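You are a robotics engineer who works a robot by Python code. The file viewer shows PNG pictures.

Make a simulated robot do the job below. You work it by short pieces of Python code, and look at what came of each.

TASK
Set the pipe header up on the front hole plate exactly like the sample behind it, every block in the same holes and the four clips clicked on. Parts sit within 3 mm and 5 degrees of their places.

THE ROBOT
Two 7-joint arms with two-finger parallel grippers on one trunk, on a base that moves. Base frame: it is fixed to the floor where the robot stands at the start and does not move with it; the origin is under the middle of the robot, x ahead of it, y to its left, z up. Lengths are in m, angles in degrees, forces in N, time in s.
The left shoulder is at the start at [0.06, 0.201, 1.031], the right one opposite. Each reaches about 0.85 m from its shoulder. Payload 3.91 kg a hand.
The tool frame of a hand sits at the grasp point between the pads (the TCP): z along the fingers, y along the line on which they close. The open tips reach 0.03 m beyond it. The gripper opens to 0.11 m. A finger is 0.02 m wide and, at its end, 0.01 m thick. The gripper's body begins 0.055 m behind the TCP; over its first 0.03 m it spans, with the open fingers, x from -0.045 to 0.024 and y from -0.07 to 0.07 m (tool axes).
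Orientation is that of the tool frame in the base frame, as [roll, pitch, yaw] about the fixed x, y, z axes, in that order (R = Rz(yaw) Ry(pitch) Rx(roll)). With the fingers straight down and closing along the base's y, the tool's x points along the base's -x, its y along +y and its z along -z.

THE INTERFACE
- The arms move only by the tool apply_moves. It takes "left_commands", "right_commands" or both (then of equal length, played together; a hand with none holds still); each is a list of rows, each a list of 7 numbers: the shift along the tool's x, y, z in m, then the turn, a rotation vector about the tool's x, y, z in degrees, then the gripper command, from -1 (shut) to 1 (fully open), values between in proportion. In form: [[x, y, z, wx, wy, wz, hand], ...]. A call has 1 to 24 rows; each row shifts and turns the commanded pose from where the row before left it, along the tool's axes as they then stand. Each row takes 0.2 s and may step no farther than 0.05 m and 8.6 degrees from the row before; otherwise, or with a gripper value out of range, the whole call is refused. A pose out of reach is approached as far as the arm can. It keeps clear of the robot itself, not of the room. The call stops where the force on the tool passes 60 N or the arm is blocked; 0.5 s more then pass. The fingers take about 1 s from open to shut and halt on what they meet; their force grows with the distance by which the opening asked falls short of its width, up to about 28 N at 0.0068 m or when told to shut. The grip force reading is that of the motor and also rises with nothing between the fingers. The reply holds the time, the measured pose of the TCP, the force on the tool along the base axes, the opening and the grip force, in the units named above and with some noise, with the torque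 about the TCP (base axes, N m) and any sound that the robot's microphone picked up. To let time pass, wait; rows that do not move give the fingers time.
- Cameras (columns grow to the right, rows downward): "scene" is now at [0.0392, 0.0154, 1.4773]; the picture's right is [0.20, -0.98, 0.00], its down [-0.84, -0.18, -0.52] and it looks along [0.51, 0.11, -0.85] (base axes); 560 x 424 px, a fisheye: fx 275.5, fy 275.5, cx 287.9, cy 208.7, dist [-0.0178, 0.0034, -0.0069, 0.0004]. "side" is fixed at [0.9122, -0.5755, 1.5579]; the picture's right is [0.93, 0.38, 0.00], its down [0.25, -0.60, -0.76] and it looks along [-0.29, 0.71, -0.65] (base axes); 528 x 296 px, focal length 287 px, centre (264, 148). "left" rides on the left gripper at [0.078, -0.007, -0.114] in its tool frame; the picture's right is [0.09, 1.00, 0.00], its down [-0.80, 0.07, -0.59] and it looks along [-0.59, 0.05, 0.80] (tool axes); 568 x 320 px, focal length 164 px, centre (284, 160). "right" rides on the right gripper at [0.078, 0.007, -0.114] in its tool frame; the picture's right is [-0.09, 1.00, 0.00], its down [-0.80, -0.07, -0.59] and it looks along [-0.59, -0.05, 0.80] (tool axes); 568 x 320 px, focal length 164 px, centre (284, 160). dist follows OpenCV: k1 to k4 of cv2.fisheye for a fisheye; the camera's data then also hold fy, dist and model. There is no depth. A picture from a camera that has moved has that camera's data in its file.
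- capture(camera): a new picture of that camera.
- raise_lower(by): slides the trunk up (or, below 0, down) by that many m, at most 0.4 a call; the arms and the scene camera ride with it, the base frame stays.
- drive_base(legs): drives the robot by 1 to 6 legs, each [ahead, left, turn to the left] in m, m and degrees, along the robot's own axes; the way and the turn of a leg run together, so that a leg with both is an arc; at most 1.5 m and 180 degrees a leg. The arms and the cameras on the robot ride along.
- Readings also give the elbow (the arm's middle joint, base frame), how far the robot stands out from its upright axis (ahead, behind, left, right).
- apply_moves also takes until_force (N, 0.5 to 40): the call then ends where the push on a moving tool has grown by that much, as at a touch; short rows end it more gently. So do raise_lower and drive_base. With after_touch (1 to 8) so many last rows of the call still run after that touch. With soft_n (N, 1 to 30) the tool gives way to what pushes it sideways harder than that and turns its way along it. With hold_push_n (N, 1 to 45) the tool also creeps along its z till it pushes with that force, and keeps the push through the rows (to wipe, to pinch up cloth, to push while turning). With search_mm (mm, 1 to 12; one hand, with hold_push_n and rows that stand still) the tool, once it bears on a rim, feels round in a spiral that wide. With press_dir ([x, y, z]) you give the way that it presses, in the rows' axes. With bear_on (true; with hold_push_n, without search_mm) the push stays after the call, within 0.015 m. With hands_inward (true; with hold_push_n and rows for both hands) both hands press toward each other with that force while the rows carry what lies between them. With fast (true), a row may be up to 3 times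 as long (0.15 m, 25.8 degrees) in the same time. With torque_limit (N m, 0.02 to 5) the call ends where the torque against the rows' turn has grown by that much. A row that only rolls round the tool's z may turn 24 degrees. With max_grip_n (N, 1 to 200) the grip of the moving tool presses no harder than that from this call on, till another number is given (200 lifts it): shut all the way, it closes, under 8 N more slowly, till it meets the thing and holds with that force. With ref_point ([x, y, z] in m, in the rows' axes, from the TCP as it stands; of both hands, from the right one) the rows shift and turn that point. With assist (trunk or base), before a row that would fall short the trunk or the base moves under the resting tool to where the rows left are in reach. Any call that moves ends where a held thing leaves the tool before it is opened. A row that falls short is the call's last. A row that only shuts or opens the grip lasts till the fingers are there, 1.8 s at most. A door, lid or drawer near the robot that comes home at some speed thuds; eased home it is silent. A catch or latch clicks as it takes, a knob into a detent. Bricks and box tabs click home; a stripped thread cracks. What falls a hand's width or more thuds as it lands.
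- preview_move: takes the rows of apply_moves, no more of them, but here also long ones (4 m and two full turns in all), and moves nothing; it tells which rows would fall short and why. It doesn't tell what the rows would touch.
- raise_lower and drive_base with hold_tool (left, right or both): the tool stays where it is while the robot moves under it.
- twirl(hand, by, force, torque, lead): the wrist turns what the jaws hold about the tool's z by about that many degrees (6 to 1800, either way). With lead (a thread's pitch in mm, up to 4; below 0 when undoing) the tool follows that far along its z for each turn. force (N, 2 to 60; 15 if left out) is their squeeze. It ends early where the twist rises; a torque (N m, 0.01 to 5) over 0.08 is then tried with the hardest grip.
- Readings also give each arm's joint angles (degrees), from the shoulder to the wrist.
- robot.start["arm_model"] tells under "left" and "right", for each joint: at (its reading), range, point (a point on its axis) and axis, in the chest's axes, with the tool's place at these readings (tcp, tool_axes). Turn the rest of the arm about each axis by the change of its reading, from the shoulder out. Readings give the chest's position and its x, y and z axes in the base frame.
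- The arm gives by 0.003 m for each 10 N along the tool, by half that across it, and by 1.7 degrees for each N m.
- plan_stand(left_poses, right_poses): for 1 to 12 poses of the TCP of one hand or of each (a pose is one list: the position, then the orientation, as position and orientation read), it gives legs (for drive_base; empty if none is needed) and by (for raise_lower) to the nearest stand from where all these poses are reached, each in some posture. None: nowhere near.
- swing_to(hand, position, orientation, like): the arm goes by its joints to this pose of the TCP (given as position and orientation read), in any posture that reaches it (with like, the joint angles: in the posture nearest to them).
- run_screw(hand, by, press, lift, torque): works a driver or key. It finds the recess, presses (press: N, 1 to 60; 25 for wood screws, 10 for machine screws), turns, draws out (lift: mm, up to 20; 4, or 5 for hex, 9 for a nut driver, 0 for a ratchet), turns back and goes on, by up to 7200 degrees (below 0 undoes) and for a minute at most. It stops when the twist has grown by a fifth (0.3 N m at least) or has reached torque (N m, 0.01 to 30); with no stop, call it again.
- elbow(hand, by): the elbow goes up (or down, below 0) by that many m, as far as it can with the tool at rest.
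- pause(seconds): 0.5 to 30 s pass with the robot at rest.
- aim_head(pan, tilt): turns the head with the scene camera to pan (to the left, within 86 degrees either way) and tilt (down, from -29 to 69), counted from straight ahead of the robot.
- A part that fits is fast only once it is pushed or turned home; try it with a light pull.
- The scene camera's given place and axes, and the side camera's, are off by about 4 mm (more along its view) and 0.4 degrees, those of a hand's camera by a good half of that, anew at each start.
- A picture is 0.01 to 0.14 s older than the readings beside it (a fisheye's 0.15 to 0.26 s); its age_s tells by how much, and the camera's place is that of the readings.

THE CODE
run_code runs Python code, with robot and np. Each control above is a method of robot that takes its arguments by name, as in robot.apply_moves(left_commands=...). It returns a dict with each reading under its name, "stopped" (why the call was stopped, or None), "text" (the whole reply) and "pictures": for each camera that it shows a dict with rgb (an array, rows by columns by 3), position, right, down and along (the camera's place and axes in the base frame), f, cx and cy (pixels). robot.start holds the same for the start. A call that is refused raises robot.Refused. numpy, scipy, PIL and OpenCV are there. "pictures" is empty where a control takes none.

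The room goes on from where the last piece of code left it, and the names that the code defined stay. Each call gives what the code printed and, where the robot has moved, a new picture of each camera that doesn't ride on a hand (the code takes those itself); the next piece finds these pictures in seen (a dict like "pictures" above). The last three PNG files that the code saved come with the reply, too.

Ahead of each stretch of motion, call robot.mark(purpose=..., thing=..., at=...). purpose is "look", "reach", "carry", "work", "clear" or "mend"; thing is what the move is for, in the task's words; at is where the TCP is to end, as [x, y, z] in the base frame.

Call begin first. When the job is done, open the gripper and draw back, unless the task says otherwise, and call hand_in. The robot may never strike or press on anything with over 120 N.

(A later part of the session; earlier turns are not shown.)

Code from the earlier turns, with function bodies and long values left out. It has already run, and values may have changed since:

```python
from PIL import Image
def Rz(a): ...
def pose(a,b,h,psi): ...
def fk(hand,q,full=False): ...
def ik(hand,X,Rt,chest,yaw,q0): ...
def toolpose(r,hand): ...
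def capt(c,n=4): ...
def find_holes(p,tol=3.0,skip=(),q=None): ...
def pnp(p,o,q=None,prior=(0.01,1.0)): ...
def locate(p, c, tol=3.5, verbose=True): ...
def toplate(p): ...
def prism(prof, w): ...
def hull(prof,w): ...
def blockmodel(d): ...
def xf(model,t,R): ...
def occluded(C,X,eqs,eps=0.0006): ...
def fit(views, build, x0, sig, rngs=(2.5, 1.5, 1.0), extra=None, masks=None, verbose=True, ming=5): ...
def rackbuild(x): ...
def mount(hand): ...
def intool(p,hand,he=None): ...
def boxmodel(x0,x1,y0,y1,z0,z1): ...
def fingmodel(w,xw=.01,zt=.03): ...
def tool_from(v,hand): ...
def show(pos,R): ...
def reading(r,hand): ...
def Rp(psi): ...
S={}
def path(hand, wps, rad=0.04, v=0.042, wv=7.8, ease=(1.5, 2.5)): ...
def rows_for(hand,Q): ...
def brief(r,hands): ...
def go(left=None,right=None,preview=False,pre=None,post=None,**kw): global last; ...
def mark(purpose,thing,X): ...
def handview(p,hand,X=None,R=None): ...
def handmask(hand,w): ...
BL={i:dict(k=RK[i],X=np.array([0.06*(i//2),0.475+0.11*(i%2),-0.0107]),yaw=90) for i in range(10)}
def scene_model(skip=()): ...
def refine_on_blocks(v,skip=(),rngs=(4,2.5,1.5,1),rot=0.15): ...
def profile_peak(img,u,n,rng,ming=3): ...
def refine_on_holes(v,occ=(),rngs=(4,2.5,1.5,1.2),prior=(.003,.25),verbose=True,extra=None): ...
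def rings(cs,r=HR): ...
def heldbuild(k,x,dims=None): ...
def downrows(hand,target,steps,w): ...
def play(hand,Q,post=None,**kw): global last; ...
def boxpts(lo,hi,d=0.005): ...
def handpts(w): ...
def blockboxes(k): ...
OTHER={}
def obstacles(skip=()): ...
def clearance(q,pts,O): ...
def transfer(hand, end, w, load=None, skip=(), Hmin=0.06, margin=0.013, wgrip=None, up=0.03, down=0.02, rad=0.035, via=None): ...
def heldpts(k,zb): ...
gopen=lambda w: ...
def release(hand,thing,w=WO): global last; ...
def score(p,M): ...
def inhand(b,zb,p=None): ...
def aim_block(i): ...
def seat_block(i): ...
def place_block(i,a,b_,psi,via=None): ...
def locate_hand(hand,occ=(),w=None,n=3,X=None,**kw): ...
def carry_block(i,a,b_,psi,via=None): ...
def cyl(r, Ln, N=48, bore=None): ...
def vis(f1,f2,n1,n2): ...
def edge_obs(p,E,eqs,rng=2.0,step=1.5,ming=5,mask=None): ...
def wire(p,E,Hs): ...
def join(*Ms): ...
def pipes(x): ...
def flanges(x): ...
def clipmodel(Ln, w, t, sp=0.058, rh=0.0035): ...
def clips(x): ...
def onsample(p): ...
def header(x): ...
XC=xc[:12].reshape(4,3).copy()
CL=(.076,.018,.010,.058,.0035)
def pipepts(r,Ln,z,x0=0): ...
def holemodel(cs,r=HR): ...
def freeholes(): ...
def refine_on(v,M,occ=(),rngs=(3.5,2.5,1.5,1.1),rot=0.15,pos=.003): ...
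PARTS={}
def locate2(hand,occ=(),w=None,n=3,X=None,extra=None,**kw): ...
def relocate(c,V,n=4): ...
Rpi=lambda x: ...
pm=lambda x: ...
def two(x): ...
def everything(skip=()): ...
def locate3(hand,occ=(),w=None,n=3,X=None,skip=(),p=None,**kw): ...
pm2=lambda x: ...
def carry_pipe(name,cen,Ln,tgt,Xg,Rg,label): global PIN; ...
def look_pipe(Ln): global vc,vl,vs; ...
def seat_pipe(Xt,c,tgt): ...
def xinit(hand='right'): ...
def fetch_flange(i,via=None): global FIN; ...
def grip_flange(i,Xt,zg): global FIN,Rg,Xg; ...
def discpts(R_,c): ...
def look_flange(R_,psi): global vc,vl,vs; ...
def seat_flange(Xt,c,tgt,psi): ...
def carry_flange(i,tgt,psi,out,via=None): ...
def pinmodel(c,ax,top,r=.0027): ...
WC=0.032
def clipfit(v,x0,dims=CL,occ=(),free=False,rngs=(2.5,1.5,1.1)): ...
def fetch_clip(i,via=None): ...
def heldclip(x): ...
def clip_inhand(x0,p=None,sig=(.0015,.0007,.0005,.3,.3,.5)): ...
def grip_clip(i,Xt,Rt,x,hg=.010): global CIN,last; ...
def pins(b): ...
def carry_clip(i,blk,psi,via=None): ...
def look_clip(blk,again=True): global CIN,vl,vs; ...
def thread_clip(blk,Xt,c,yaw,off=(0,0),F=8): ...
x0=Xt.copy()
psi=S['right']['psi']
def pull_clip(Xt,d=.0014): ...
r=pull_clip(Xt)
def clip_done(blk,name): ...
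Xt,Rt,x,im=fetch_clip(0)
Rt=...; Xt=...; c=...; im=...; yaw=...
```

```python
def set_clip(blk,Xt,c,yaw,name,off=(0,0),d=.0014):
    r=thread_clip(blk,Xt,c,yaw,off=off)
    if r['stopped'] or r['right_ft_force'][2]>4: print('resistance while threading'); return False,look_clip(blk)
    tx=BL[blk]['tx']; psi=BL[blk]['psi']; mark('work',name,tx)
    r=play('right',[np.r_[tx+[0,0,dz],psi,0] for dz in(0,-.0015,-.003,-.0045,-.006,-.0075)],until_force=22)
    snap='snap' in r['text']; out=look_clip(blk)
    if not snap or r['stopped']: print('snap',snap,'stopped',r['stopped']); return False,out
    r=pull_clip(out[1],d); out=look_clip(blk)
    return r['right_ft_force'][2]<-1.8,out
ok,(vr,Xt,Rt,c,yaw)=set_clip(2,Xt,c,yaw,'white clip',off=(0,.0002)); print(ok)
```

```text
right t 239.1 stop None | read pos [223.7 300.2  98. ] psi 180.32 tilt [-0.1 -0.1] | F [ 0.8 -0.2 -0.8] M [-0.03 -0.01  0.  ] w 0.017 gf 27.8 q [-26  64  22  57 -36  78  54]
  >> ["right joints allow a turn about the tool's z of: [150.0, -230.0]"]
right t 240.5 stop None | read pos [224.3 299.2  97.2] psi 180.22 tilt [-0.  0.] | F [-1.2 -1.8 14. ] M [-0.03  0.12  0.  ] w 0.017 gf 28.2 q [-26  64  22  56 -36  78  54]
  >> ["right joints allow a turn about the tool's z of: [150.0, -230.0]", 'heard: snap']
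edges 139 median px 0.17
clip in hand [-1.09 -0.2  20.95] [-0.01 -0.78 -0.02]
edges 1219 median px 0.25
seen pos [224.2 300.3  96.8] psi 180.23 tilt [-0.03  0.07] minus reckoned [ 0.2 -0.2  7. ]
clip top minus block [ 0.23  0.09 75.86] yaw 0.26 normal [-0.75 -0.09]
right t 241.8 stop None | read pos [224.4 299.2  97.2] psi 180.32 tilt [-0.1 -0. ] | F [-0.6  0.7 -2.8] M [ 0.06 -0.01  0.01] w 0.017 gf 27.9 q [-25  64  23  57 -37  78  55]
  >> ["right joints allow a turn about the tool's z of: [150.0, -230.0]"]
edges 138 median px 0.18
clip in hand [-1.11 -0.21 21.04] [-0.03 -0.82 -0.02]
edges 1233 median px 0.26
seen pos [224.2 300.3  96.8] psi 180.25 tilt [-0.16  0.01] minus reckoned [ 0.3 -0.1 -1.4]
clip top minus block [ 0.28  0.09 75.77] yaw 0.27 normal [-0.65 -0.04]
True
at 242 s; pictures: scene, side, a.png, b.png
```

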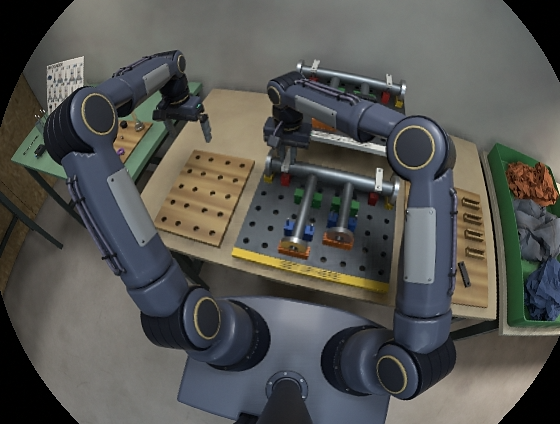

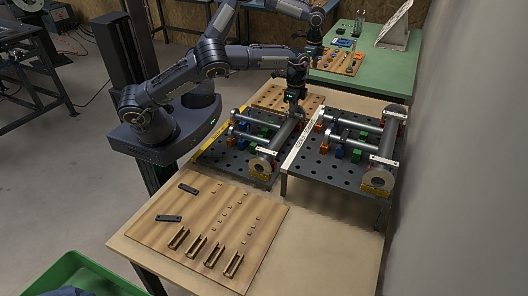

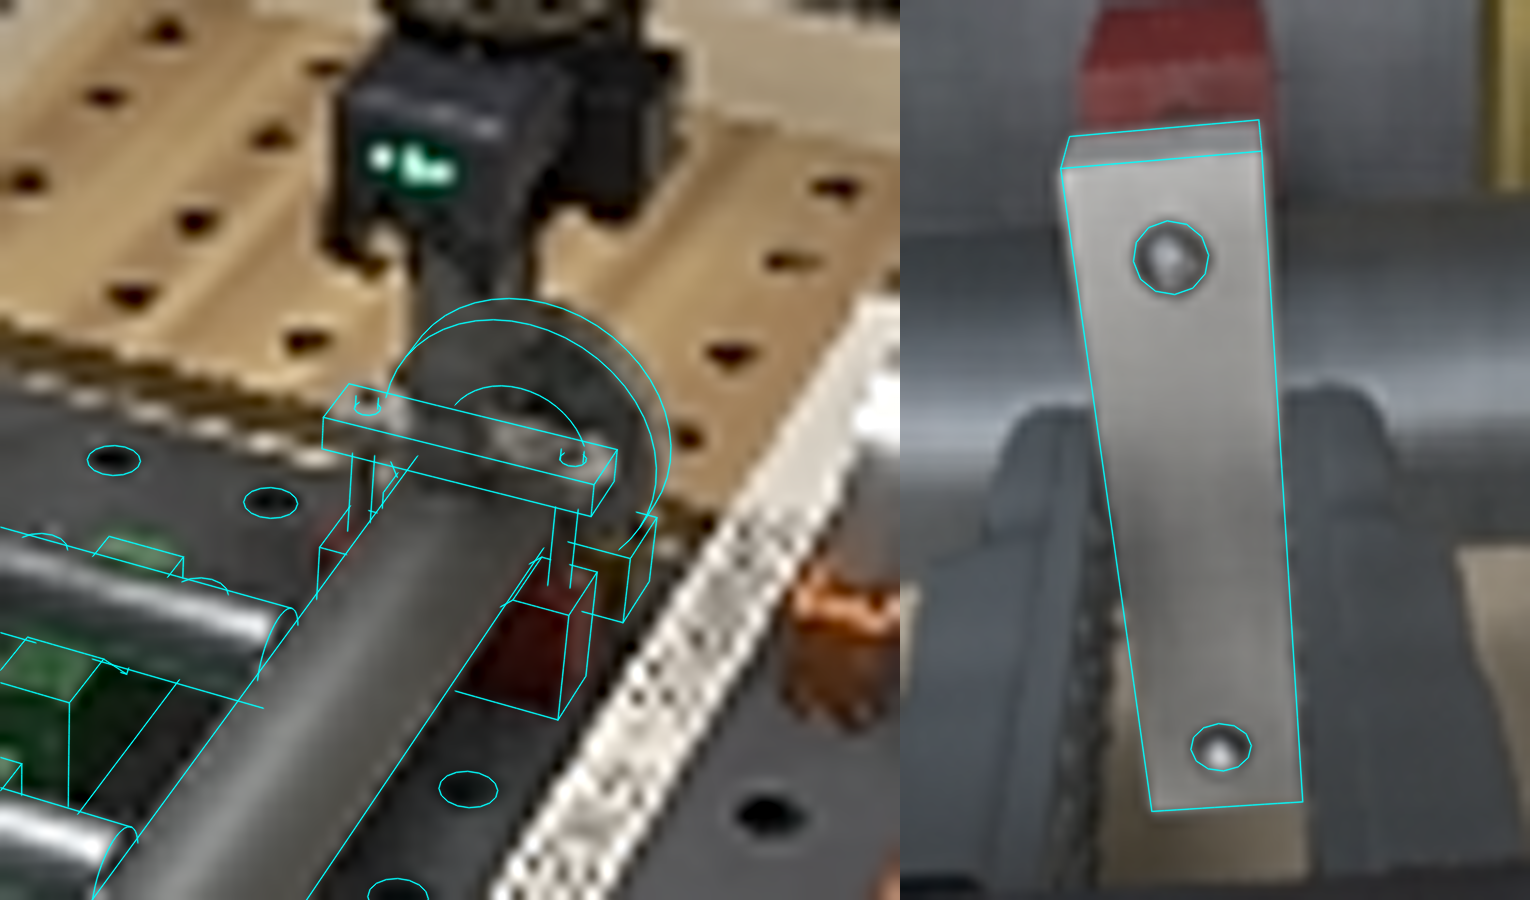

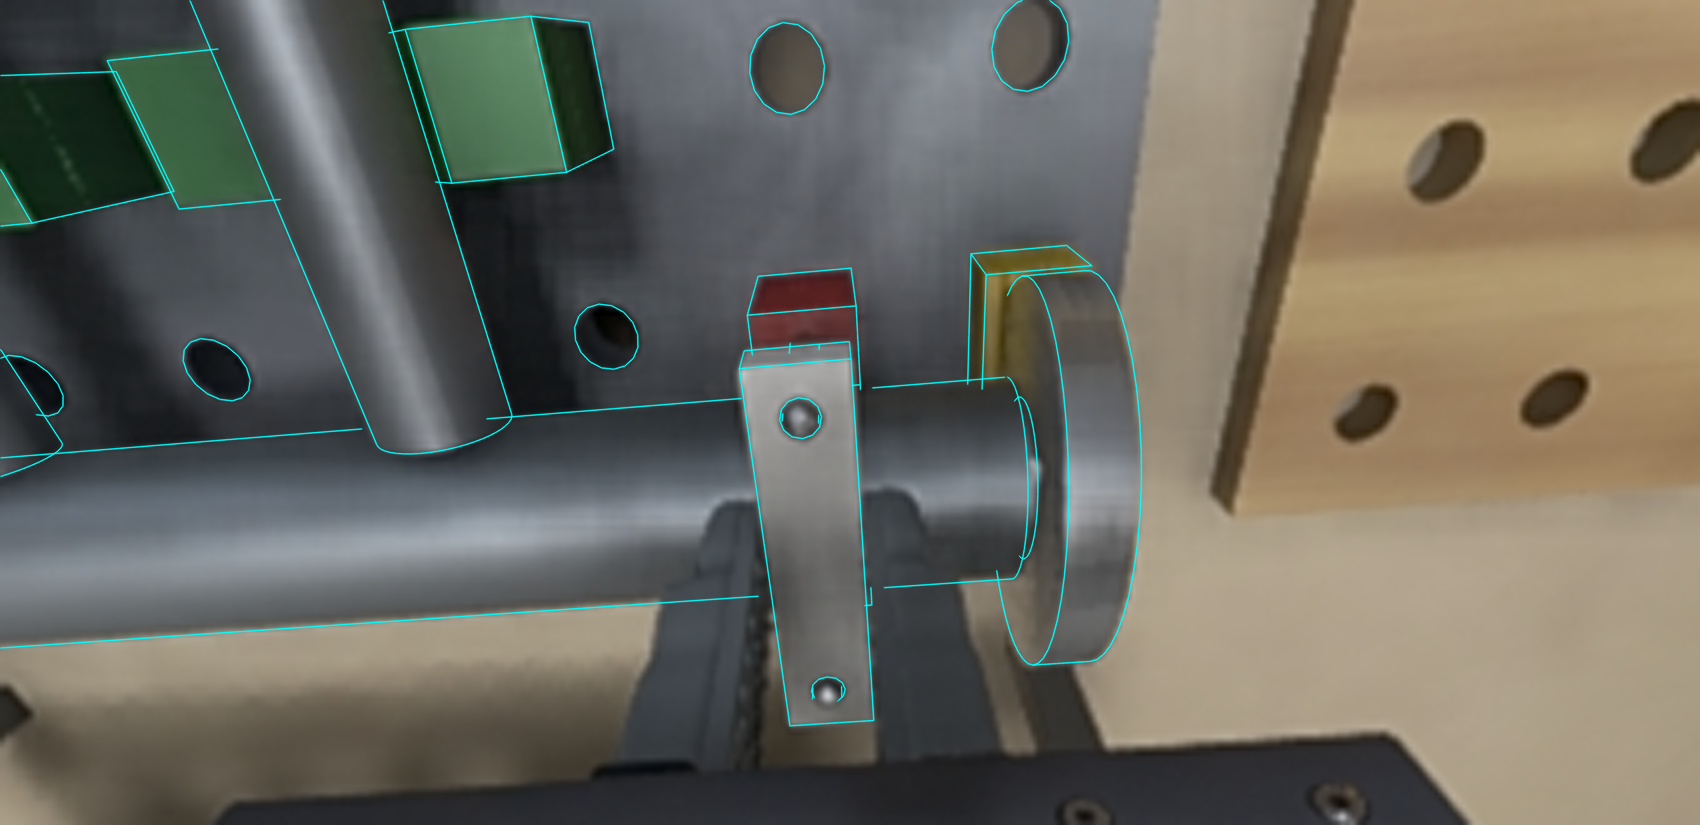

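```python
clip_done(2,'white clip')
Xt,Rt,x,im=fetch_clip(1); Image.fromarray(im).save('c.png')
if np.linalg.norm(Xt-S['right']['X'])<.004 and np.linalg.norm(x[:2]-XC[1,:2])<.002:
    im=grip_clip(1,Xt,Rt,x,hg=x[2]+.0216)
    if im is not None:
        vr,Xt,Rt,c,yaw=carry_clip(1,3,270)
```

```text
arc height 0.135 tightest R2
right t 247.6 stop None | read pos [  48.5 -262.8   34. ] psi 201.92 tilt [-0.02  0.32] | F [-0.1 -1.  -0.4] M [ 0.02 -0.02 -0.01] w 0.0318 gf 0.1 q [ 46  15   8 114 -27  42 -38]
  >> ["right joints allow a turn about the tool's z of: [290.0, -160.0]"]
edges 922 median px 0.18
seen pos [  47.9 -262.7   34.6] psi 201.93 tilt [-0.2   0.03] minus reckoned [0.9 0.3 0.6]
edges 133 median px 0.12
clip [  47.2 -263.   -11.4] 21.93
right t 249.2 stop None | read pos [  47.  -265.     8.7] psi 201.92 tilt [-0.02  0.32] | F [ 0.4 -0.2  1.1] M [-0.03  0.02  0.  ] w 0.0318 gf 0.4 q [ 46  18   7 115 -29  38 -37]
  >> ["right joints allow a turn about the tool's z of: [290.0, -160.0]"]
right t 250.0 stop None | read pos [  46.3 -265.3    7.6] psi 201.92 tilt [0.02 0.22] | F [ 0.5 -1.5  2.6] M [-0.08  0.01  0.  ] w 0.0169 gf 28.2 q [ 46  18   7 115 -29  38 -37]
  >> ["right joints allow a turn about the tool's z of: [290.0, -160.0]"]
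edges 134 median px 0.18
clip in hand [-0.87 -0.25 21.42] [-0.04 -0.35  0.47]
arc height 0.129 tightest F1P
right t 254.4 stop None | read pos [ 50.4 223.3 108.7] psi 269.92 tilt [-0.3  0.3] | F [-0.   0.3  0.4] M [-0.02 -0.02 -0.02] w 0.0169 gf 28.2 q [-15  42  40 104 -42  66 -10]
  >> ["right joints allow a turn about the tool's z of: [270.0, -180.0]"]
edges 126 median px 0.19
clip in hand [-1.13 -0.12 21.78] [-0.07 -0.38  0.39]
edges 1013 median px 0.21
seen pos [ 49.3 223.7 109.8] psi 269.83 tilt [-0.34  0.14] minus reckoned [-0.4 -0.4 -1.6]
clip top minus block [-0.69 -0.09 88.05] yaw -0.57 normal [ 0.41 -0.53]
at 254 s; pictures: scene, side, c.png, a.png, b.png
```

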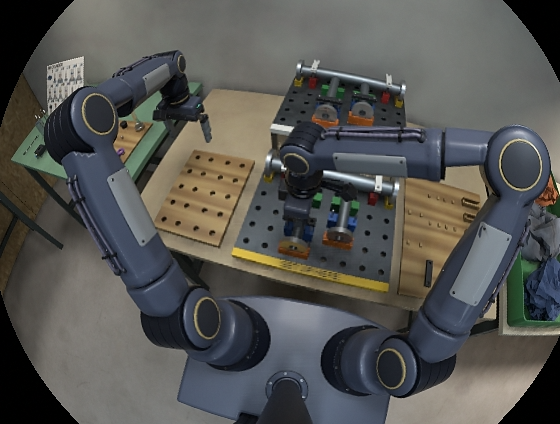

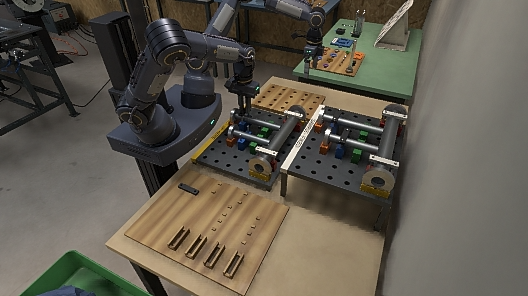

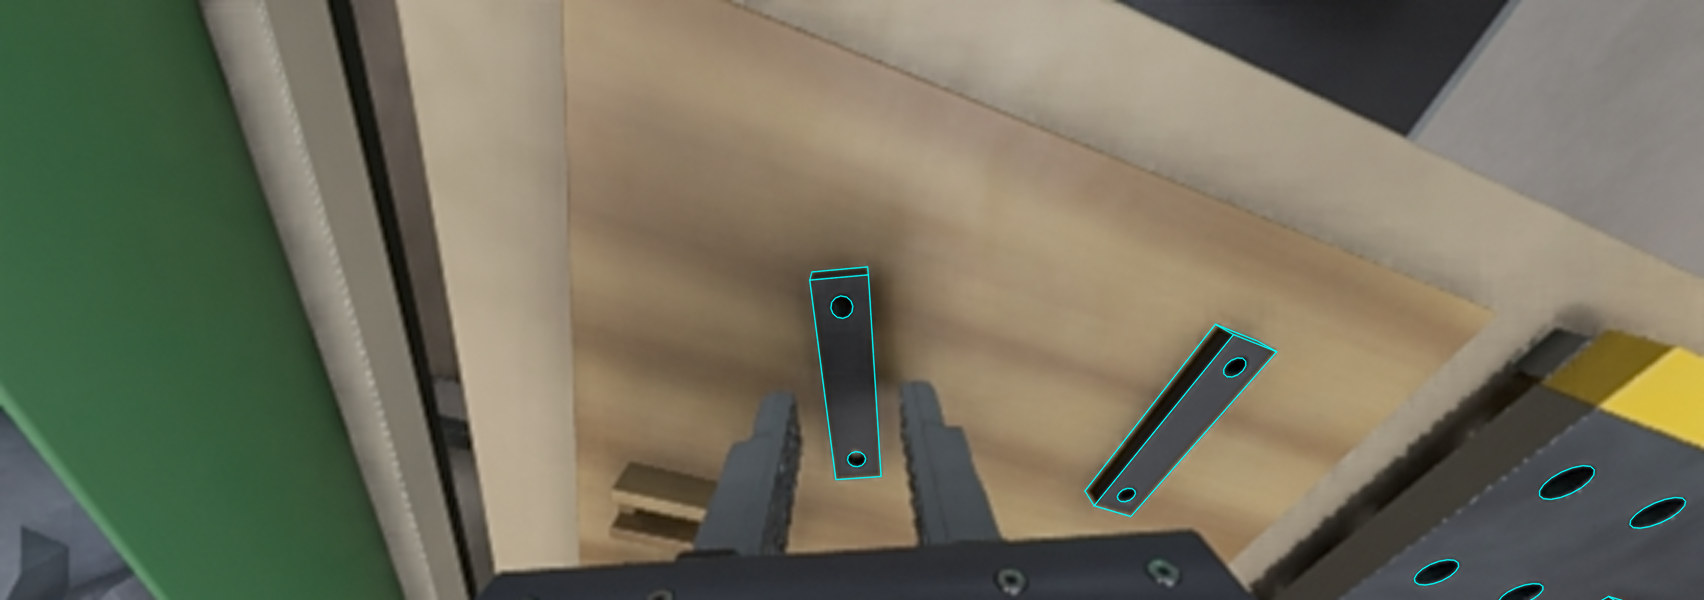

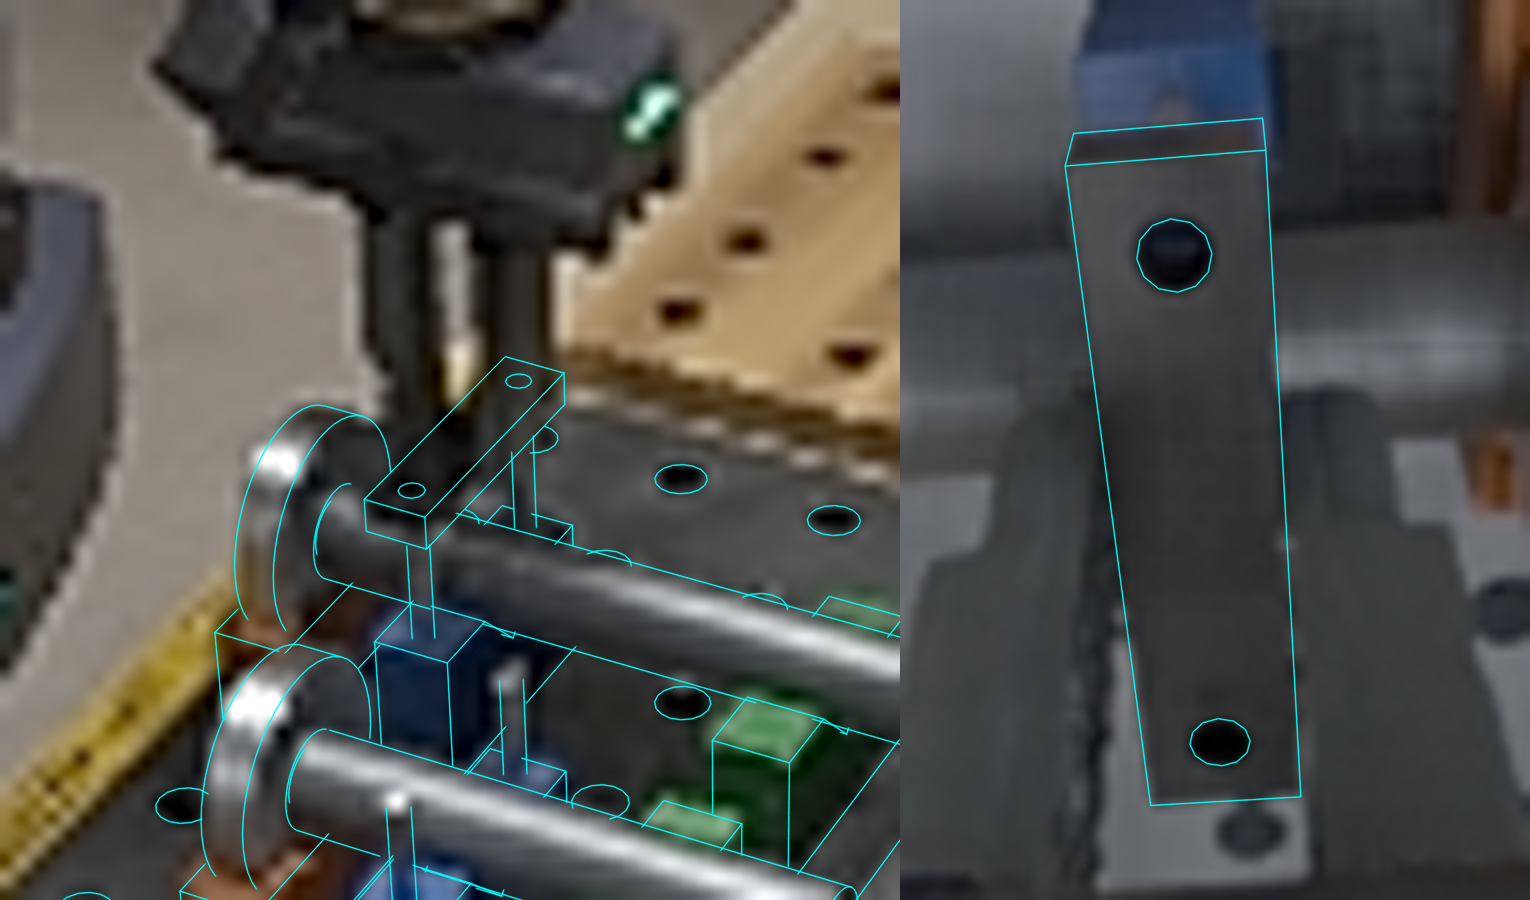

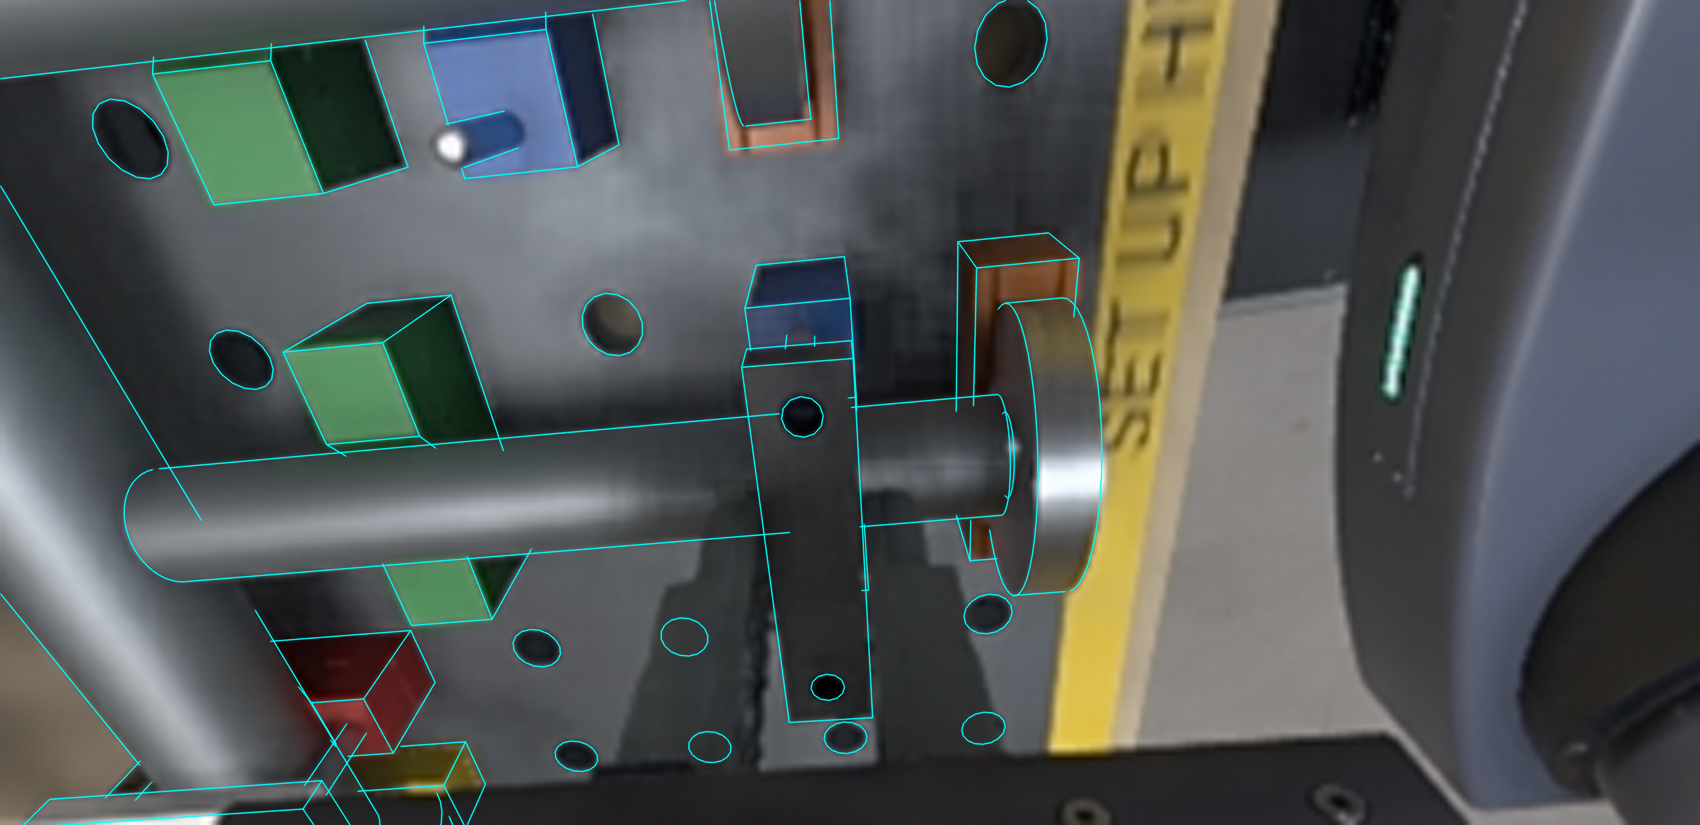

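```python
ok,(vr,Xt,Rt,c,yaw)=set_clip(3,Xt,c,yaw,'black clip',d=.0011); print(ok)
```

```text
right t 256.6 stop None | read pos [ 51.2 222.5  92.6] psi 270.42 tilt [-0.3  0.2] | F [-1.2  1.2  0.1] M [0.03 0.02 0.01] w 0.0169 gf 28.2 q [-14  44  40 105 -44  64 -10]
  >> ["right joints allow a turn about the tool's z of: [270.0, -180.0]"]
right t 258.0 stop None | read pos [ 50.8 223.8  89.6] psi 270.42 tilt [-0.1  0.2] | F [ 0.6  2.5 14.9] M [-0.07  0.06 -0.06] w 0.0169 gf 28.0 q [-15  44  39 106 -44  64  -9]
  >> ["right joints allow a turn about the tool's z of: [270.0, -180.0]", 'heard: snap']
edges 122 median px 0.18
clip in hand [-1.29 -0.24 22.28] [-0.13 -0.68  0.16]
edges 1022 median px 0.21
seen pos [ 49.7 224.2  89.3] psi 270.33 tilt [-0.18  0.18] minus reckoned [-0.4  0.4  6.5]
clip top minus block [-0.18  0.57 67.03] yaw 0.17 normal [ 0.31 -0.86]
right t 259.3 stop None | read pos [ 50.7 223.5  89.7] psi 270.42 tilt [-0.1  0.3] | F [ 1.8  1.5 -3.9] M [ 0.11 -0.11 -0.02] w 0.0169 gf 27.8 q [-15  44  39 106 -44  64  -9]
  >> ["right joints allow a turn about the tool's z of: [270.0, -180.0]"]
edges 126 median px 0.18
clip in hand [-1.46 -0.31 22.69] [-0.19 -0.98  0.05]
edges 1021 median px 0.22
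seen pos [ 49.6 223.9  89.5] psi 270.32 tilt [-0.2  0.3] minus reckoned [-0.4  0.1 -0.9]
clip top minus block [-0.2   0.49 66.86] yaw 0.26 normal [ 0.4  -1.28]
True
at 259 s; pictures: scene, side, a.png, b.png
```

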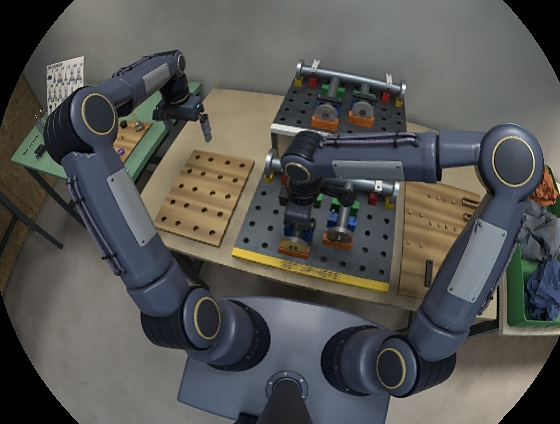

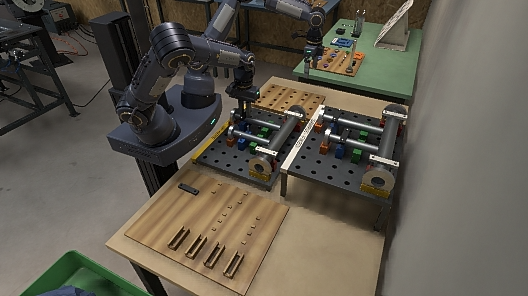

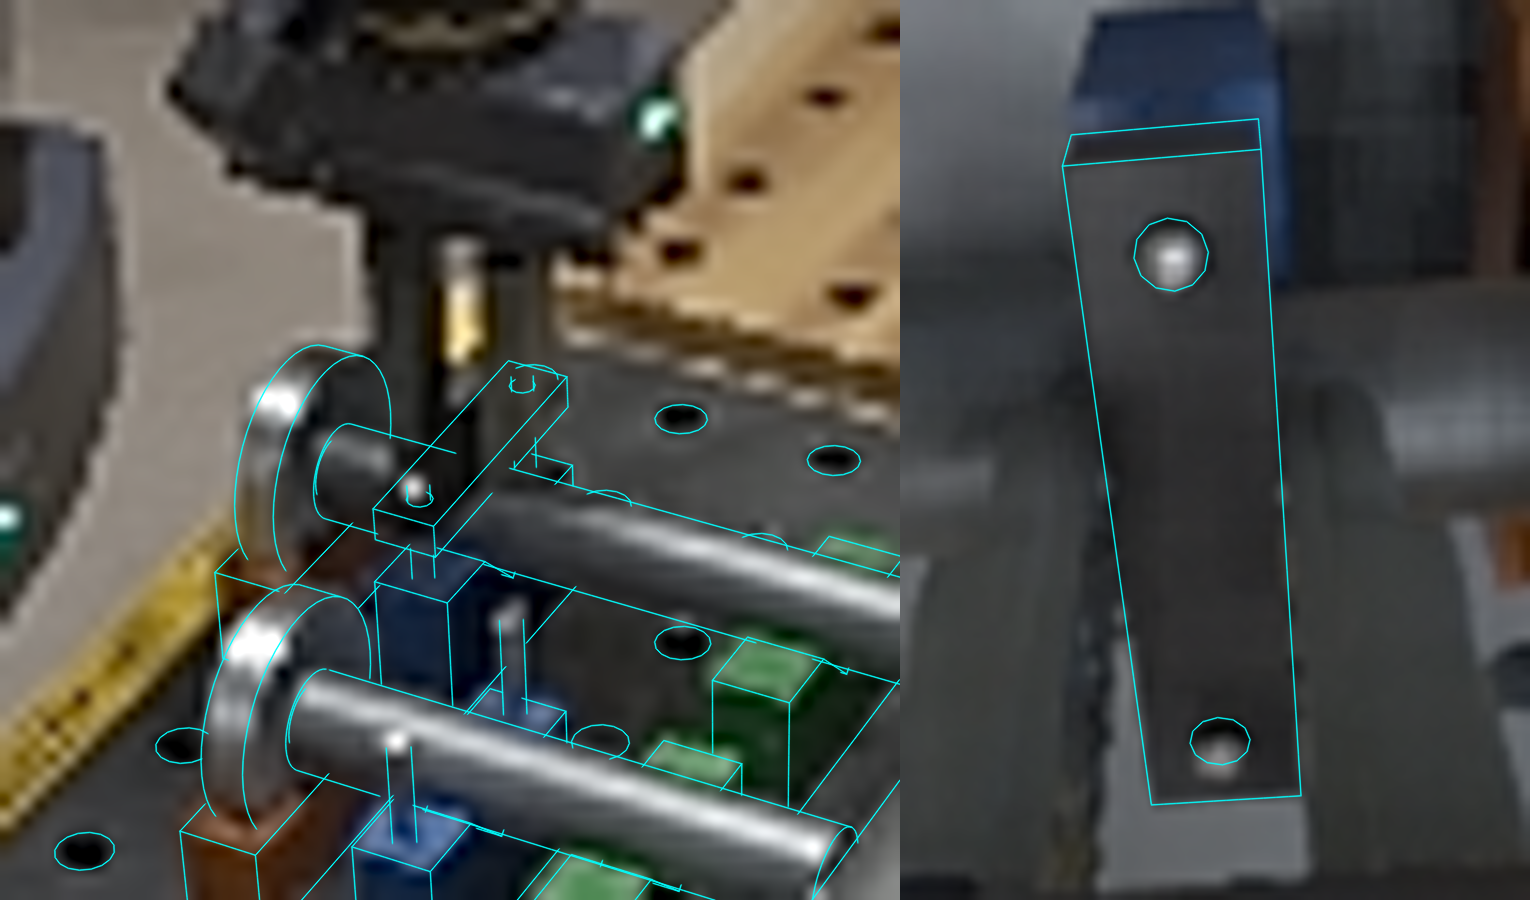

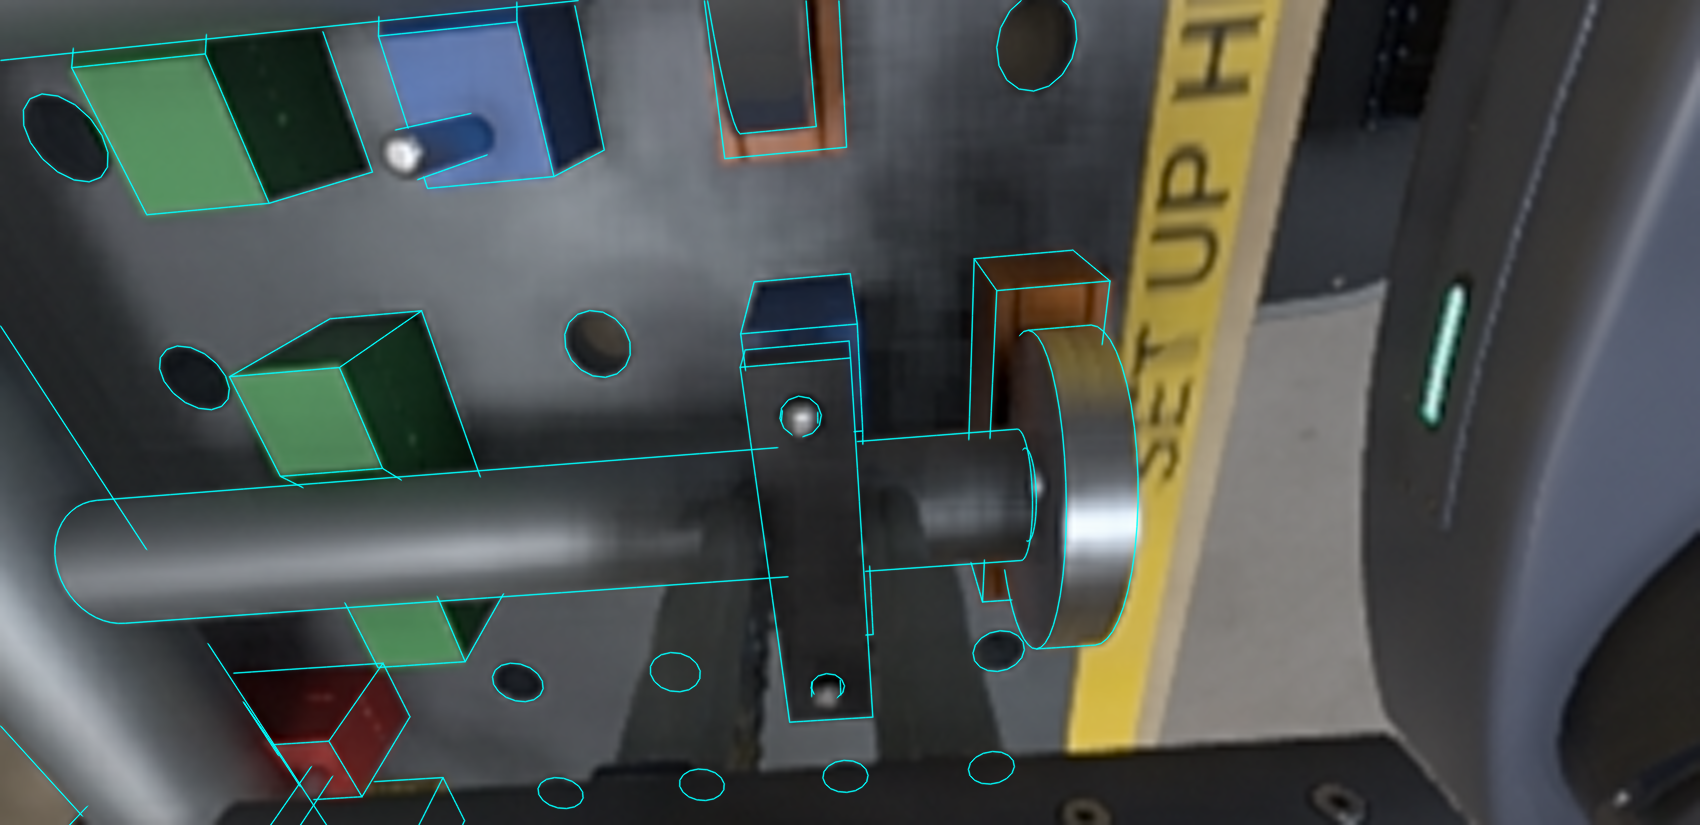

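```python
clip_done(3,'black clip')
Xt,Rt,x,im=fetch_clip(3); Image.fromarray(im).save('c.png')
if np.linalg.norm(Xt-S['right']['X'])<.004 and np.linalg.norm(x[:2]-XC[3,:2])<.002:
    im=grip_clip(3,Xt,Rt,x,hg=x[2]+.022)
    if im is not None:
        vr,Xt,Rt,c,yaw=carry_clip(3,9,270)
```

```text
arc height 0.127 tightest F1P
right t 265.5 stop None | read pos [  30.3 -142.6   33. ] psi 178.42 tilt [-0.29  0.21] | F [ 0.2  0.  -0.3] M [-0.    0.02  0.01] w 0.0319 gf 0.1 q [ 28  11   8 130 -34  38  12]
  >> ["right joints allow a turn about the tool's z of: [170.0, -210.0]"]
edges 753 median px 0.21
seen pos [  29.1 -141.5   35.1] psi 178.31 tilt [-0.31 -0.19] minus reckoned [-0.5  0.   1.1]
edges 134 median px 0.14
clip [  29.6 -141.5  -11.3] -1.88
right t 267.1 stop None | read pos [  30.  -143.3    9.9] psi 178.42 tilt [-0.29  0.21] | F [-0.1  0.6 -0.8] M [ 0.03  0.   -0.04] w 0.0319 gf 0.0 q [ 30  15  10 130 -40  34  17]
  >> ["right joints allow a turn about the tool's z of: [250.0, -210.0]"]
right t 267.9 stop None | read pos [  30.1 -142.1    9.1] psi 177.92 tilt [-0.29  0.31] | F [-0.3 -0.8  0.8] M [ 0.03 -0.02  0.03] w 0.0167 gf 28.0 q [ 30  15   9 130 -40  34  18]
  >> ["right joints allow a turn about the tool's z of: [250.0, -210.0]"]
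edges 127 median px 0.15
clip in hand [-0.15 -0.25 21.68] [ 0.04 -0.42  0.02]
arc height 0.124 tightest B9
right t 271.6 stop None | read pos [101.5 125.3 111.5] psi 270.22 tilt [-0.   0.4] | F [-1.2  0.2 -0.2] M [ 0.   -0.01  0.  ] w 0.0167 gf 28.1 q [  0  33  38 107 -40  64 -28]
  >> ["right joints allow a turn about the tool's z of: [290.0, -160.0]"]
edges 131 median px 0.17
clip in hand [-0.1  -0.03 21.71] [-0.01 -0.55 -0.25]
edges 948 median px 0.2
seen pos [100.2 125.2 111.6] psi 270.09 tilt [-0.08  0.35] minus reckoned [ 0.4  0.3 -0.1]
clip top minus block [ 0.19  0.4  89.85] yaw 0.33 normal [ 0.09 -0.9 ]
at 272 s; pictures: scene, side, c.png, a.png, b.png
```

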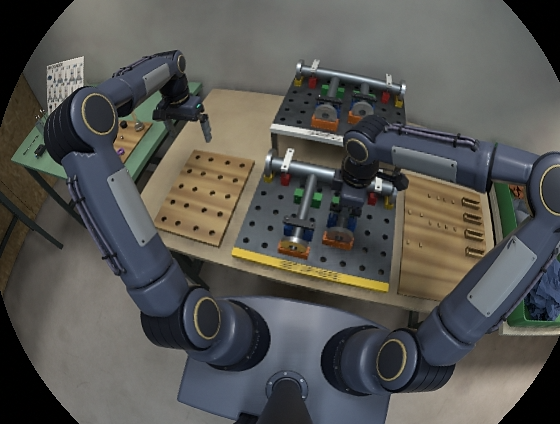

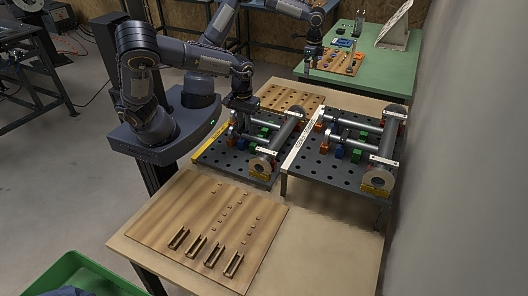

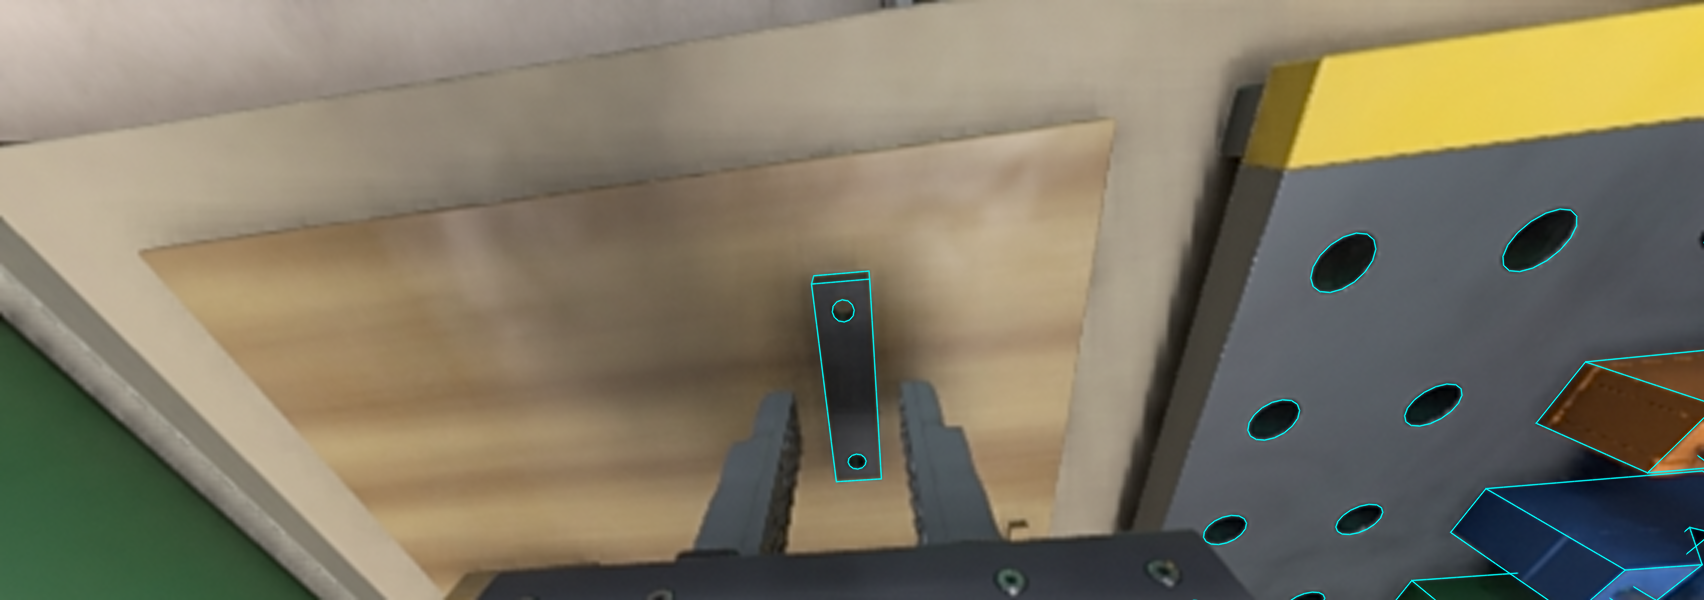

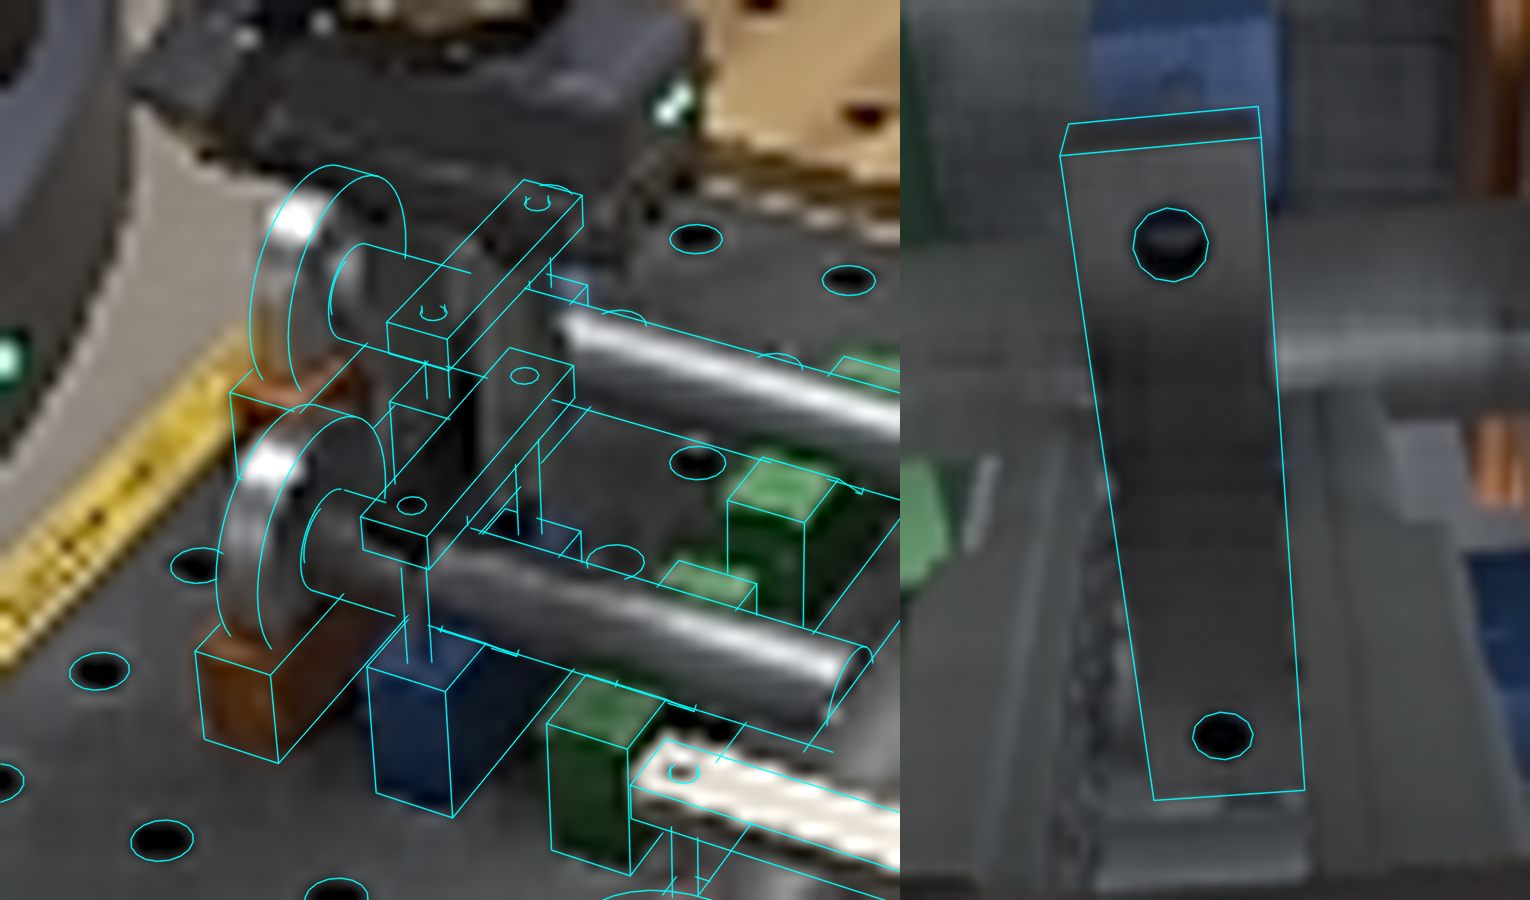

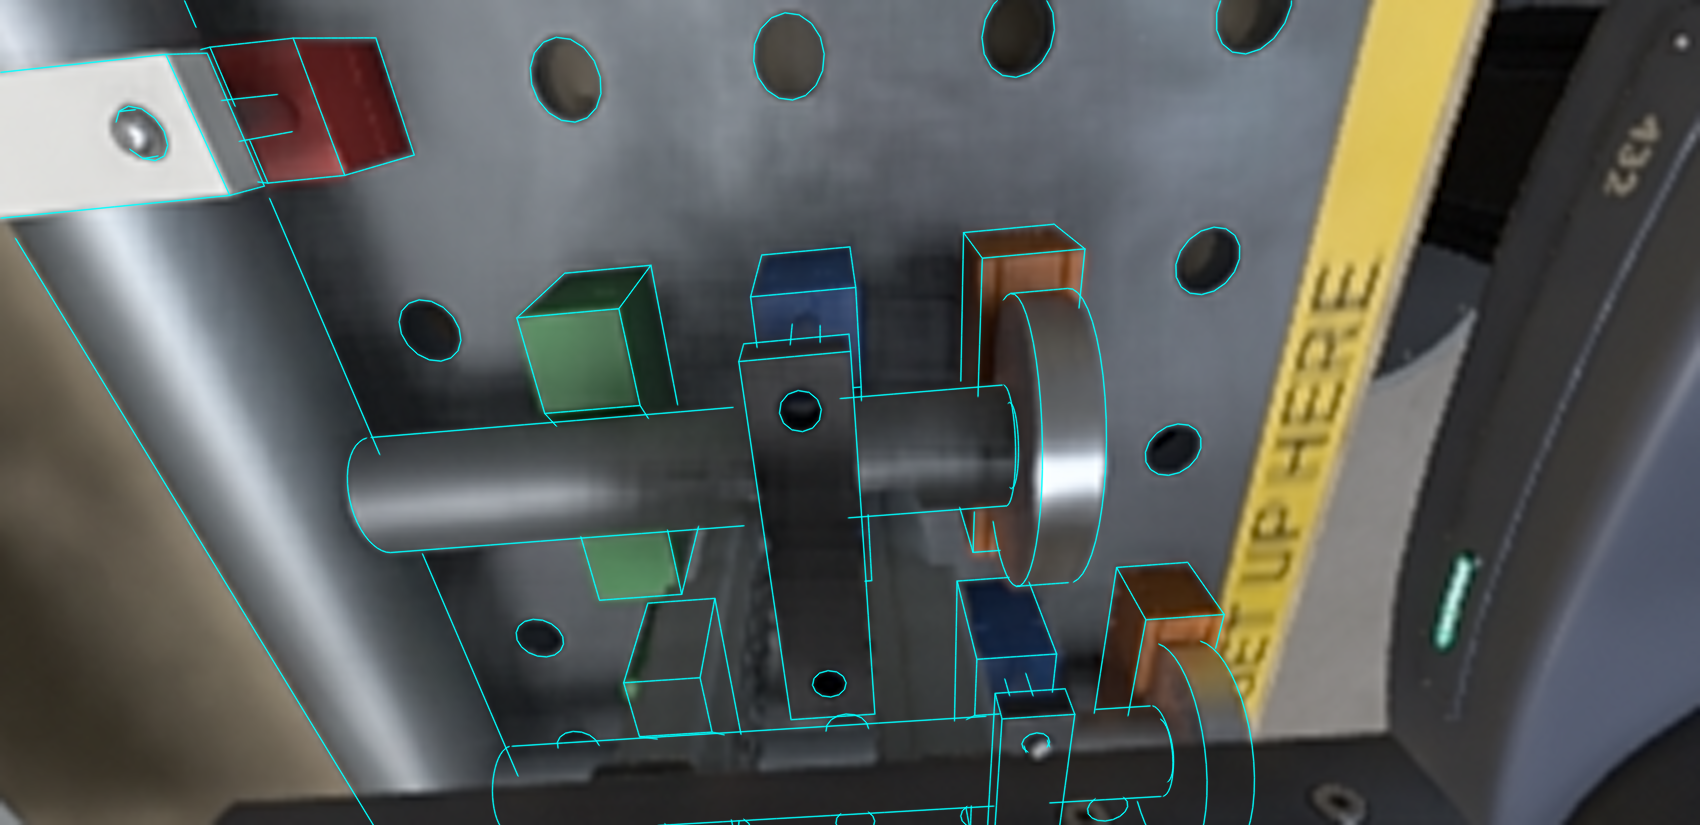

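```python
ok,(vr,Xt,Rt,c,yaw)=set_clip(9,Xt,c,yaw,'black clip',d=.0010); print(ok)
```

```text
right t 273.7 stop None | read pos [100.3 124.5  91. ] psi 270.02 tilt [-0.2  0.2] | F [ 0.4 -0.4 -0.5] M [0.04 0.02 0.  ] w 0.0167 gf 27.8 q [  0  35  36 109 -42  62 -26]
  >> ["right joints allow a turn about the tool's z of: [290.0, -160.0]"]
right t 275.2 stop None | read pos [ 99.2 124.7  89.6] psi 270.12 tilt [-0.1  0.1] | F [-2.3 -1.7 21.3] M [-0.17  0.09 -0.02] w 0.0167 gf 28.4 q [  0  35  36 109 -43  62 -26]
  >> ["right joints allow a turn about the tool's z of: [290.0, -160.0]", 'heard: snap']
edges 125 median px 0.18
clip in hand [-0.2  -0.03 21.77] [ 0.   -0.79  0.02]
edges 908 median px 0.22
seen pos [ 99.4 124.9  90. ] psi 270.04 tilt [0.04 0.03] minus reckoned [-0.6  0.2  7.3]
clip top minus block [-0.53  0.13 68.2 ] yaw 0.02 normal [-0.05 -0.82]
right t 276.5 stop None | read pos [ 99.3 124.4  89.7] psi 270.12 tilt [-0.2  0.3] | F [-0.4  1.9 -1. ] M [ 0.04 -0.01 -0.02] w 0.0167 gf 28.3 q [  0  35  36 109 -42  61 -26]
  >> ["right joints allow a turn about the tool's z of: [290.0, -160.0]"]
edges 121 median px 0.18
clip in hand [-0.2   0.08 21.75] [ 0.06 -0.85  0.45]
edges 889 median px 0.22
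seen pos [ 99.6 124.7  90.1] psi 270.02 tilt [-0.08  0.19] minus reckoned [-0.4 -0.1 -0.8]
clip top minus block [-0.55 -0.06 68.39] yaw -0.44 normal [ 0.01 -1.05]
False
at 277 s; pictures: scene, side, a.png, b.png
```

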